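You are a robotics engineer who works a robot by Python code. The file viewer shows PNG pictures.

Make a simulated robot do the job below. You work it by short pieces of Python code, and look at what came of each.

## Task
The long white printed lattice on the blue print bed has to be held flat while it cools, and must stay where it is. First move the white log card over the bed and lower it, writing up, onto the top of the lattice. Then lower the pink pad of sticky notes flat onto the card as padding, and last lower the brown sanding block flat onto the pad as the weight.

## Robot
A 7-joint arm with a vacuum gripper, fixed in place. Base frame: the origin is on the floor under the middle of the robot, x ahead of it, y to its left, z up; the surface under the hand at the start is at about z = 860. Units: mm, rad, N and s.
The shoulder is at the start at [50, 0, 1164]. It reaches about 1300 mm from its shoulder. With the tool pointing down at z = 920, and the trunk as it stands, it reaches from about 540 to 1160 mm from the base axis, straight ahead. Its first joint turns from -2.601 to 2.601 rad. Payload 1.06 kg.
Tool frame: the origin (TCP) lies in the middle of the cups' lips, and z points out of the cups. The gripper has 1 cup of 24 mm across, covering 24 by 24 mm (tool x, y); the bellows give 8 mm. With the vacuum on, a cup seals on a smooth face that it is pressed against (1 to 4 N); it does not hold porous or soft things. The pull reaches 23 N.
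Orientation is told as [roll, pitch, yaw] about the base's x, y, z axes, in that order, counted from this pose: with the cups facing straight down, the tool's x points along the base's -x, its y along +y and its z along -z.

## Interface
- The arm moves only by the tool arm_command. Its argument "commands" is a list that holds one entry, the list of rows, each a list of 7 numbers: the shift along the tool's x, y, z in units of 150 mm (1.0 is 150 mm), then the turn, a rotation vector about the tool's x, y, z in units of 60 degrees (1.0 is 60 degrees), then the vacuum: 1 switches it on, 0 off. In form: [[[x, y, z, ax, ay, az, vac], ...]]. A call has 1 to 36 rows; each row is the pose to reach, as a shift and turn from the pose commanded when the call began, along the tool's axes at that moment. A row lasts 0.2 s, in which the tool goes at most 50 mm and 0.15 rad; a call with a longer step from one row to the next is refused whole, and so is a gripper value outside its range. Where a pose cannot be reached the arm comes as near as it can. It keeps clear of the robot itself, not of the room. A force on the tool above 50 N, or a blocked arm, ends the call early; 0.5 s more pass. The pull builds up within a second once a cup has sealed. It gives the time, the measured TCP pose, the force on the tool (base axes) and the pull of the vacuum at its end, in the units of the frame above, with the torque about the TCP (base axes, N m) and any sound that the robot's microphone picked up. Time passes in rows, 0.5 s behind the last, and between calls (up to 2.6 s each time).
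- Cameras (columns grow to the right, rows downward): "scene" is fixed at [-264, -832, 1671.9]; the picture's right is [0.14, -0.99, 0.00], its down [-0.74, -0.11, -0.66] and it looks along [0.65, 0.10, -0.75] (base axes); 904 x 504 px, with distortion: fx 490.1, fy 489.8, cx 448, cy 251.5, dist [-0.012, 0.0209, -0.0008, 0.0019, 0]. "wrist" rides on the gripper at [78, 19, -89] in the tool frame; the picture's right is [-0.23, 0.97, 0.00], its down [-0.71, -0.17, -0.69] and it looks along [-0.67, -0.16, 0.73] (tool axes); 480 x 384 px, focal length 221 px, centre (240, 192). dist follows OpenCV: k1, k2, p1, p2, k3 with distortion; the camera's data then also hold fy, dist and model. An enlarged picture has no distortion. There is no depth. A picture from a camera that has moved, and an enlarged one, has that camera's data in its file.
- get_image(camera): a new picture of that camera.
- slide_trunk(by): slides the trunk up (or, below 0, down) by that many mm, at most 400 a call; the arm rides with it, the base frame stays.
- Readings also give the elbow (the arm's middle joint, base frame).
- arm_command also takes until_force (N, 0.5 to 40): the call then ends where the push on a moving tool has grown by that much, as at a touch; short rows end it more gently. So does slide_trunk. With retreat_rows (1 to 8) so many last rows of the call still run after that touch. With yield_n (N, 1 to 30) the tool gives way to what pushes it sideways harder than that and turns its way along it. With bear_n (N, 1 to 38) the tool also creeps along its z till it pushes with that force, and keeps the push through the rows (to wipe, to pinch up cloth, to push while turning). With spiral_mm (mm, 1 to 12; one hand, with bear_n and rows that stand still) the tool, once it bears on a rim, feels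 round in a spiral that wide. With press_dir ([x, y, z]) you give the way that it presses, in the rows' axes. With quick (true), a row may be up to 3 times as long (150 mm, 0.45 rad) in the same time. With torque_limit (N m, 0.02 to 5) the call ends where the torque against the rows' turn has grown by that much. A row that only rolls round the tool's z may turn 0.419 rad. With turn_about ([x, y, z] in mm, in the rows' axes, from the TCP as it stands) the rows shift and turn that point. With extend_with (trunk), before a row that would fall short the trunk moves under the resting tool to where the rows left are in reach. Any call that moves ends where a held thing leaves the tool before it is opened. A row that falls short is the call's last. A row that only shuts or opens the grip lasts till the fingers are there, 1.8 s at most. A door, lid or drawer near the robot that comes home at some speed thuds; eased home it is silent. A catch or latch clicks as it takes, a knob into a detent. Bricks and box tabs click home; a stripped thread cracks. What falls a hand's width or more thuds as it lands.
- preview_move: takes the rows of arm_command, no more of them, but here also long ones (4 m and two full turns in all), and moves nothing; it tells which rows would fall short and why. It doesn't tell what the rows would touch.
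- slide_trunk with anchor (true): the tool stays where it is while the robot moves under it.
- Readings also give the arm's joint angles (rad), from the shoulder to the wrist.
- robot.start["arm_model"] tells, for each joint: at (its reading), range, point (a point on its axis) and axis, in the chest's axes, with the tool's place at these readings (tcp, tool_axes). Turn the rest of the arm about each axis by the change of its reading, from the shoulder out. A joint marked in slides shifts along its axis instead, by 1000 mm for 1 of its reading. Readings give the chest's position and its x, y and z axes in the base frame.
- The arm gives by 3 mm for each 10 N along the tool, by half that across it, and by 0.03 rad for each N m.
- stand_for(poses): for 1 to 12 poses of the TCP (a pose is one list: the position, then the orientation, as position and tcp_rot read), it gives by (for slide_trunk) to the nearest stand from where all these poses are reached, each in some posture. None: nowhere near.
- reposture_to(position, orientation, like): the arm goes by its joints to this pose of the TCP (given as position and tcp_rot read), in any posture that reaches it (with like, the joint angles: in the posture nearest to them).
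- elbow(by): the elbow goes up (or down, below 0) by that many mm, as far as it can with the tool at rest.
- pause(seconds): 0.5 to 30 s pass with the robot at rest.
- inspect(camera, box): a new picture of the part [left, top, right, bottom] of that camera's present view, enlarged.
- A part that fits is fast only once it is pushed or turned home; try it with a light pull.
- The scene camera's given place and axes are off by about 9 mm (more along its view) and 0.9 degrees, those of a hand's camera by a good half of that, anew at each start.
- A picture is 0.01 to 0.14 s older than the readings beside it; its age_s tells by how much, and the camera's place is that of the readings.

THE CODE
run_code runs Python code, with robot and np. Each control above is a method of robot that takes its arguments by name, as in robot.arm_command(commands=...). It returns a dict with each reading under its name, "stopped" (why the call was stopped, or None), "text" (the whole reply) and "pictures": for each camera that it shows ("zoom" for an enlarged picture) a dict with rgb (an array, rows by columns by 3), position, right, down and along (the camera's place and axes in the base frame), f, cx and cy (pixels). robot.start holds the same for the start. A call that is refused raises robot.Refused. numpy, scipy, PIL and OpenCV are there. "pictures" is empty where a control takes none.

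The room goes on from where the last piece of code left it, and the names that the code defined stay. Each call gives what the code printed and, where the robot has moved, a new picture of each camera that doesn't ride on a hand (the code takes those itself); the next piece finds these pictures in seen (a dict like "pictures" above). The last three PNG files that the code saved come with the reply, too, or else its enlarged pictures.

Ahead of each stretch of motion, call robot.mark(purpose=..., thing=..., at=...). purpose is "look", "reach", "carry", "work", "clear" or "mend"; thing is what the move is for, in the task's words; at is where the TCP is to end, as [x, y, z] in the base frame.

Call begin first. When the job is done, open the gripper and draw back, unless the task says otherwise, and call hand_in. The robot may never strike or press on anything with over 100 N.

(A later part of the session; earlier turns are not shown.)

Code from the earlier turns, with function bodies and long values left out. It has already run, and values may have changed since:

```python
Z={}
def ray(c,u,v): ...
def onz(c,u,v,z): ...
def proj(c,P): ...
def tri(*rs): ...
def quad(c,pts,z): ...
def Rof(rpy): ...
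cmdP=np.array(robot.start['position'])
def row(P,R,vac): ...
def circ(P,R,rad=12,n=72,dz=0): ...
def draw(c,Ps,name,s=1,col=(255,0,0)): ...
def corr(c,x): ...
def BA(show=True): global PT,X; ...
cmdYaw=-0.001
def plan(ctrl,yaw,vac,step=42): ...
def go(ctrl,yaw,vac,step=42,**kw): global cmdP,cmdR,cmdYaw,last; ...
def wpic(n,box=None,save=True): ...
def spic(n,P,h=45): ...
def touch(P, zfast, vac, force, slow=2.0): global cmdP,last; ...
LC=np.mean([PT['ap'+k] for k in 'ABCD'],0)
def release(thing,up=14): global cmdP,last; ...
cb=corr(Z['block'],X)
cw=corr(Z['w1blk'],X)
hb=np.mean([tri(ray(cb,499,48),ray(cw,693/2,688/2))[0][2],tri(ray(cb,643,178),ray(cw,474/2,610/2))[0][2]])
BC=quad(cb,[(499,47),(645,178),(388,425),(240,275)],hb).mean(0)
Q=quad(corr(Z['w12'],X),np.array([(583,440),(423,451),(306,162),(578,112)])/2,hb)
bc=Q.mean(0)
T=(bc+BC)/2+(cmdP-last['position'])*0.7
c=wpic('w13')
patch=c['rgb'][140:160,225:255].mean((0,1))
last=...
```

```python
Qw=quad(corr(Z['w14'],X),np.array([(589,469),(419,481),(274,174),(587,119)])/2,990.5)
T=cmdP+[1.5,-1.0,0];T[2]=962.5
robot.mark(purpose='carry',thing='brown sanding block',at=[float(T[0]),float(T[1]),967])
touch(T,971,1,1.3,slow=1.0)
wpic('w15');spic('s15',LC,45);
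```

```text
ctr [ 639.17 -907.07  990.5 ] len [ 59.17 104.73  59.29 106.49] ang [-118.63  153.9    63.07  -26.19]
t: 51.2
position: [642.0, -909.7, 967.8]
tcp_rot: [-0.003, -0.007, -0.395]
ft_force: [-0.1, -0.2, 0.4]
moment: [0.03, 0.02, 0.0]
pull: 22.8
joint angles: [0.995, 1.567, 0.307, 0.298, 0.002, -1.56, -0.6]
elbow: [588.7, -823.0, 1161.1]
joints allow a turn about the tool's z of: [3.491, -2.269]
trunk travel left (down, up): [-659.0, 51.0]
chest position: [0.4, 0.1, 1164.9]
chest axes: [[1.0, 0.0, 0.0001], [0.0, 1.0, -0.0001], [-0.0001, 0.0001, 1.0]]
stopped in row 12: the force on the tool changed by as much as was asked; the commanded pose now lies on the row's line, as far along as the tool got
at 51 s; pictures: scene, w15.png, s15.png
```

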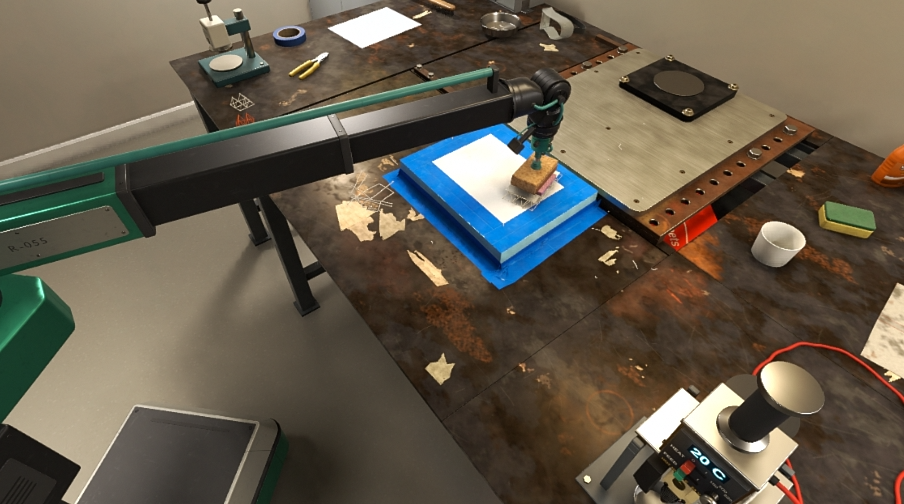

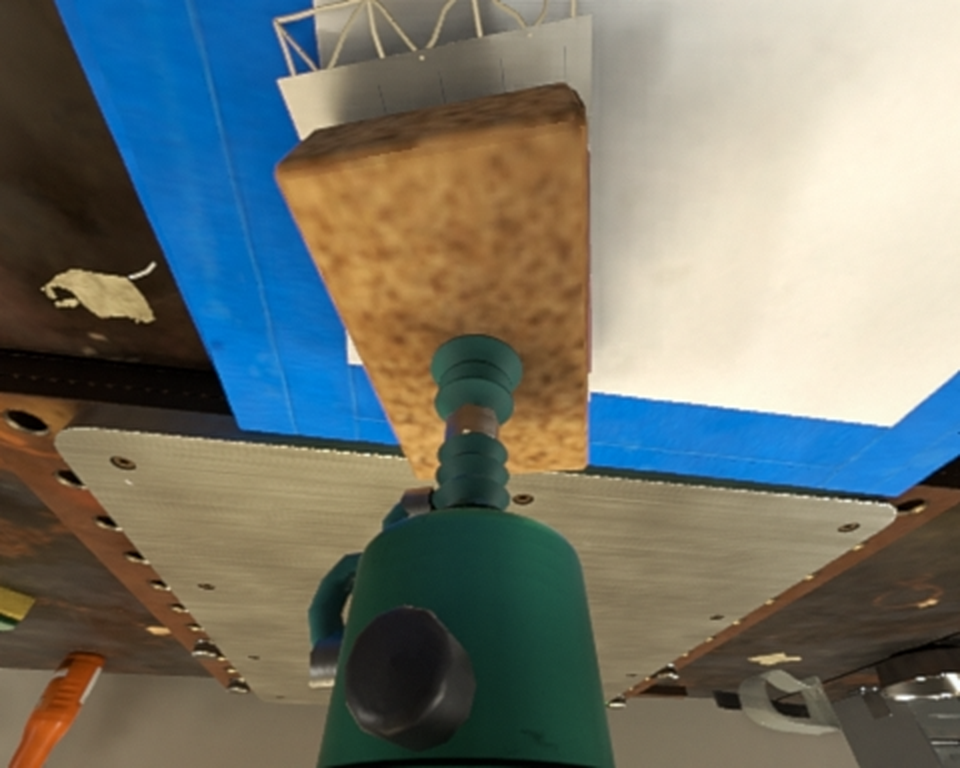

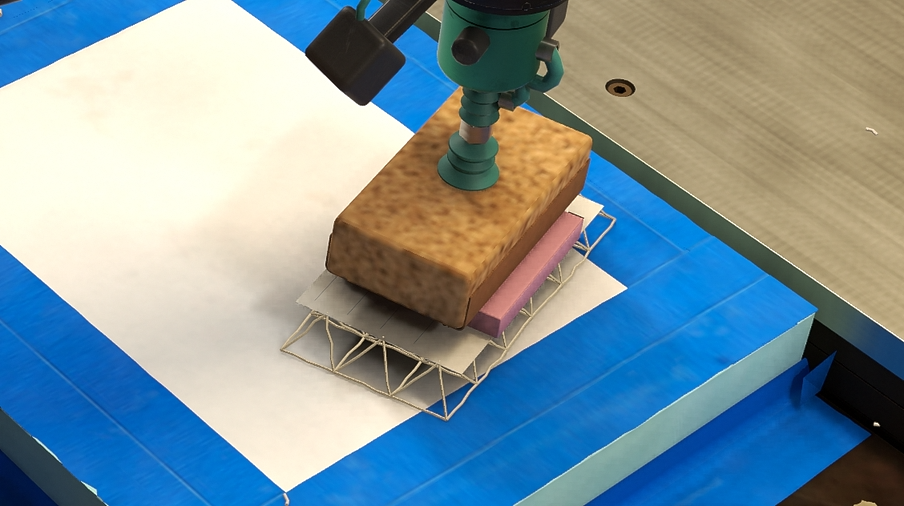

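```python
release('brown sanding block')
assert last['pull']<1
E=[570,-800,1130]
robot.mark(purpose='clear',thing='brown sanding block',at=E)
go([[cmdP[0],cmdP[1],1070],E],cmdYaw,0,step=38)
wpic('w16');spic('s16',LC,45)
c=corr(Z['s16'],X)
for n,uv in dict(latA=(280,349),latB=(447,419),latC=(615,219)).items(): print(n,onz(c,*uv,911)-PT[n])
u,v=proj(corr(Z['w16'],X),LC);wpic('w16z',[int(u-70),int(v-56),int(u+70),int(v+56)]);
```

```text
[641.9, -910.7, 979.8] 0.1 None []
t: 55.1
position: [571.9, -799.4, 1129.1]
tcp_rot: [-0.003, -0.007, -0.395]
ft_force: [-0.2, 0.3, 0.8]
moment: [-0.01, -0.02, 0.01]
pull: 0.0
joint angles: [0.993, 1.735, 0.248, 0.239, 0.002, -1.728, -0.599]
elbow: [517.2, -715.7, 1308.6]
joints allow a turn about the tool's z of: [3.491, -2.269]
trunk travel left (down, up): [-659.0, 51.0]
chest position: [0.5, -0.2, 1164.9]
chest axes: [[1.0, 0.0, 0.0], [0.0, 1.0, 0.0001], [0.0, -0.0001, 1.0]]
latA [0.52 0.39 0.1 ]
latB [ 0.87 -0.39 -0.24]
latC [-0.02  0.18 -0.03]
at 55 s; pictures: scene, w16.png, s16.png, w16z.png
```

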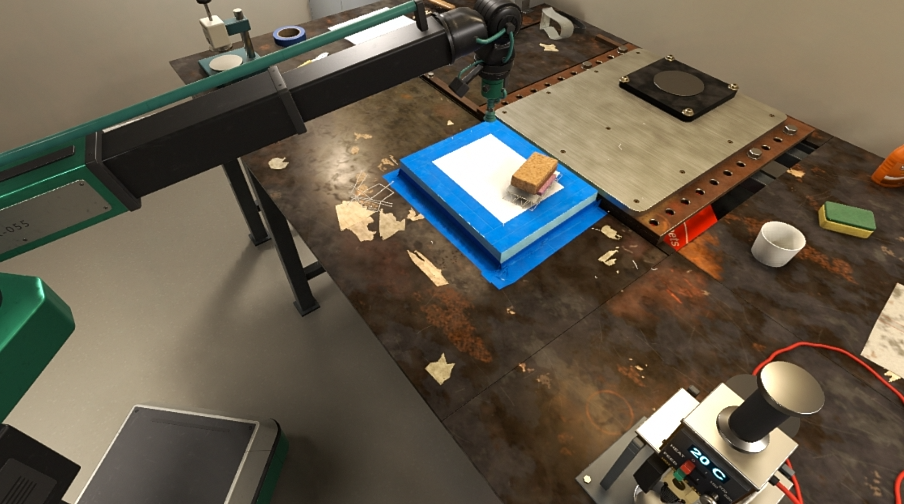

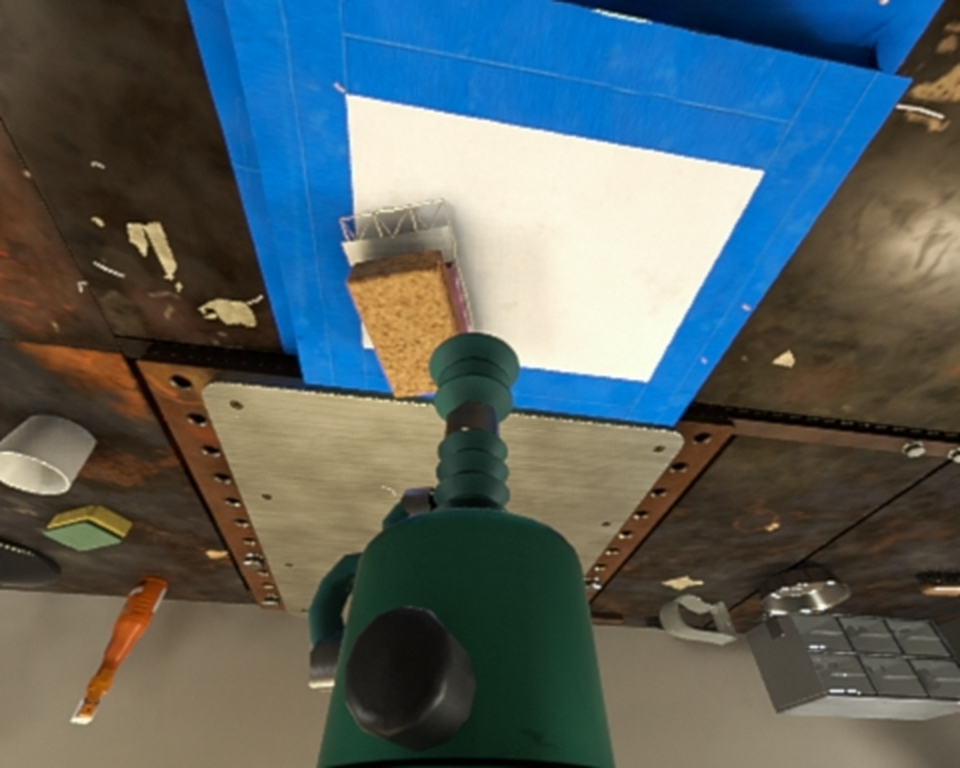

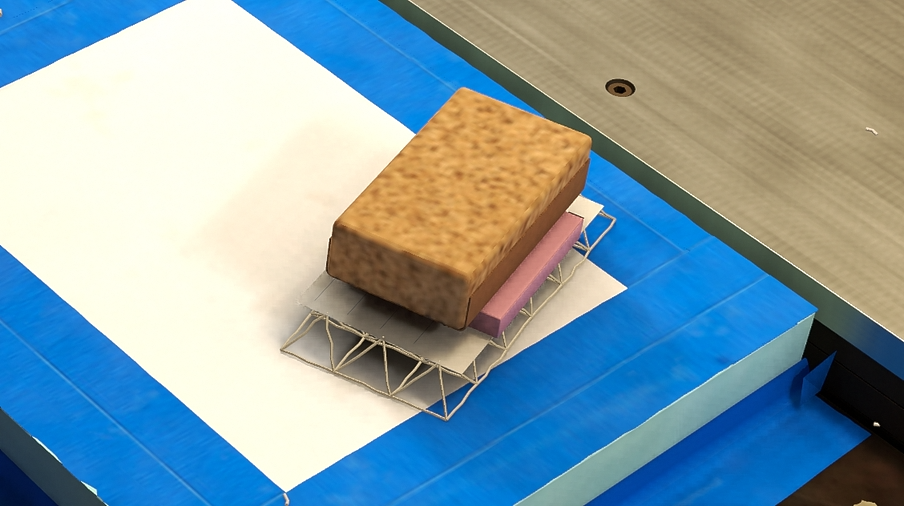

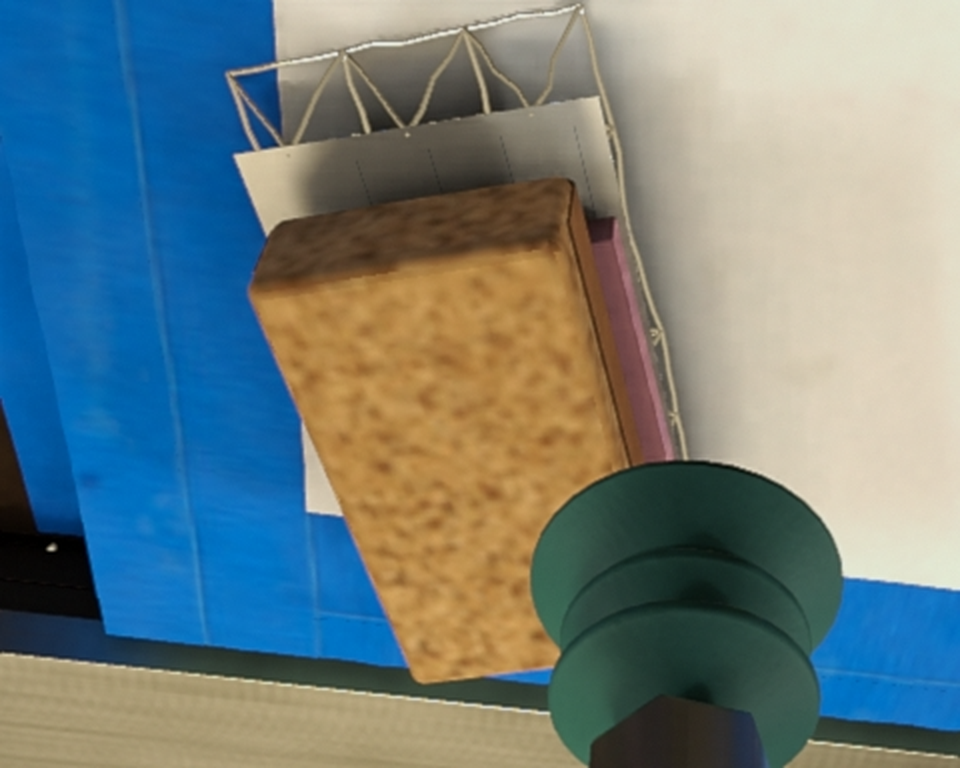

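Request:
hand_in()

```text
Handed in.
```

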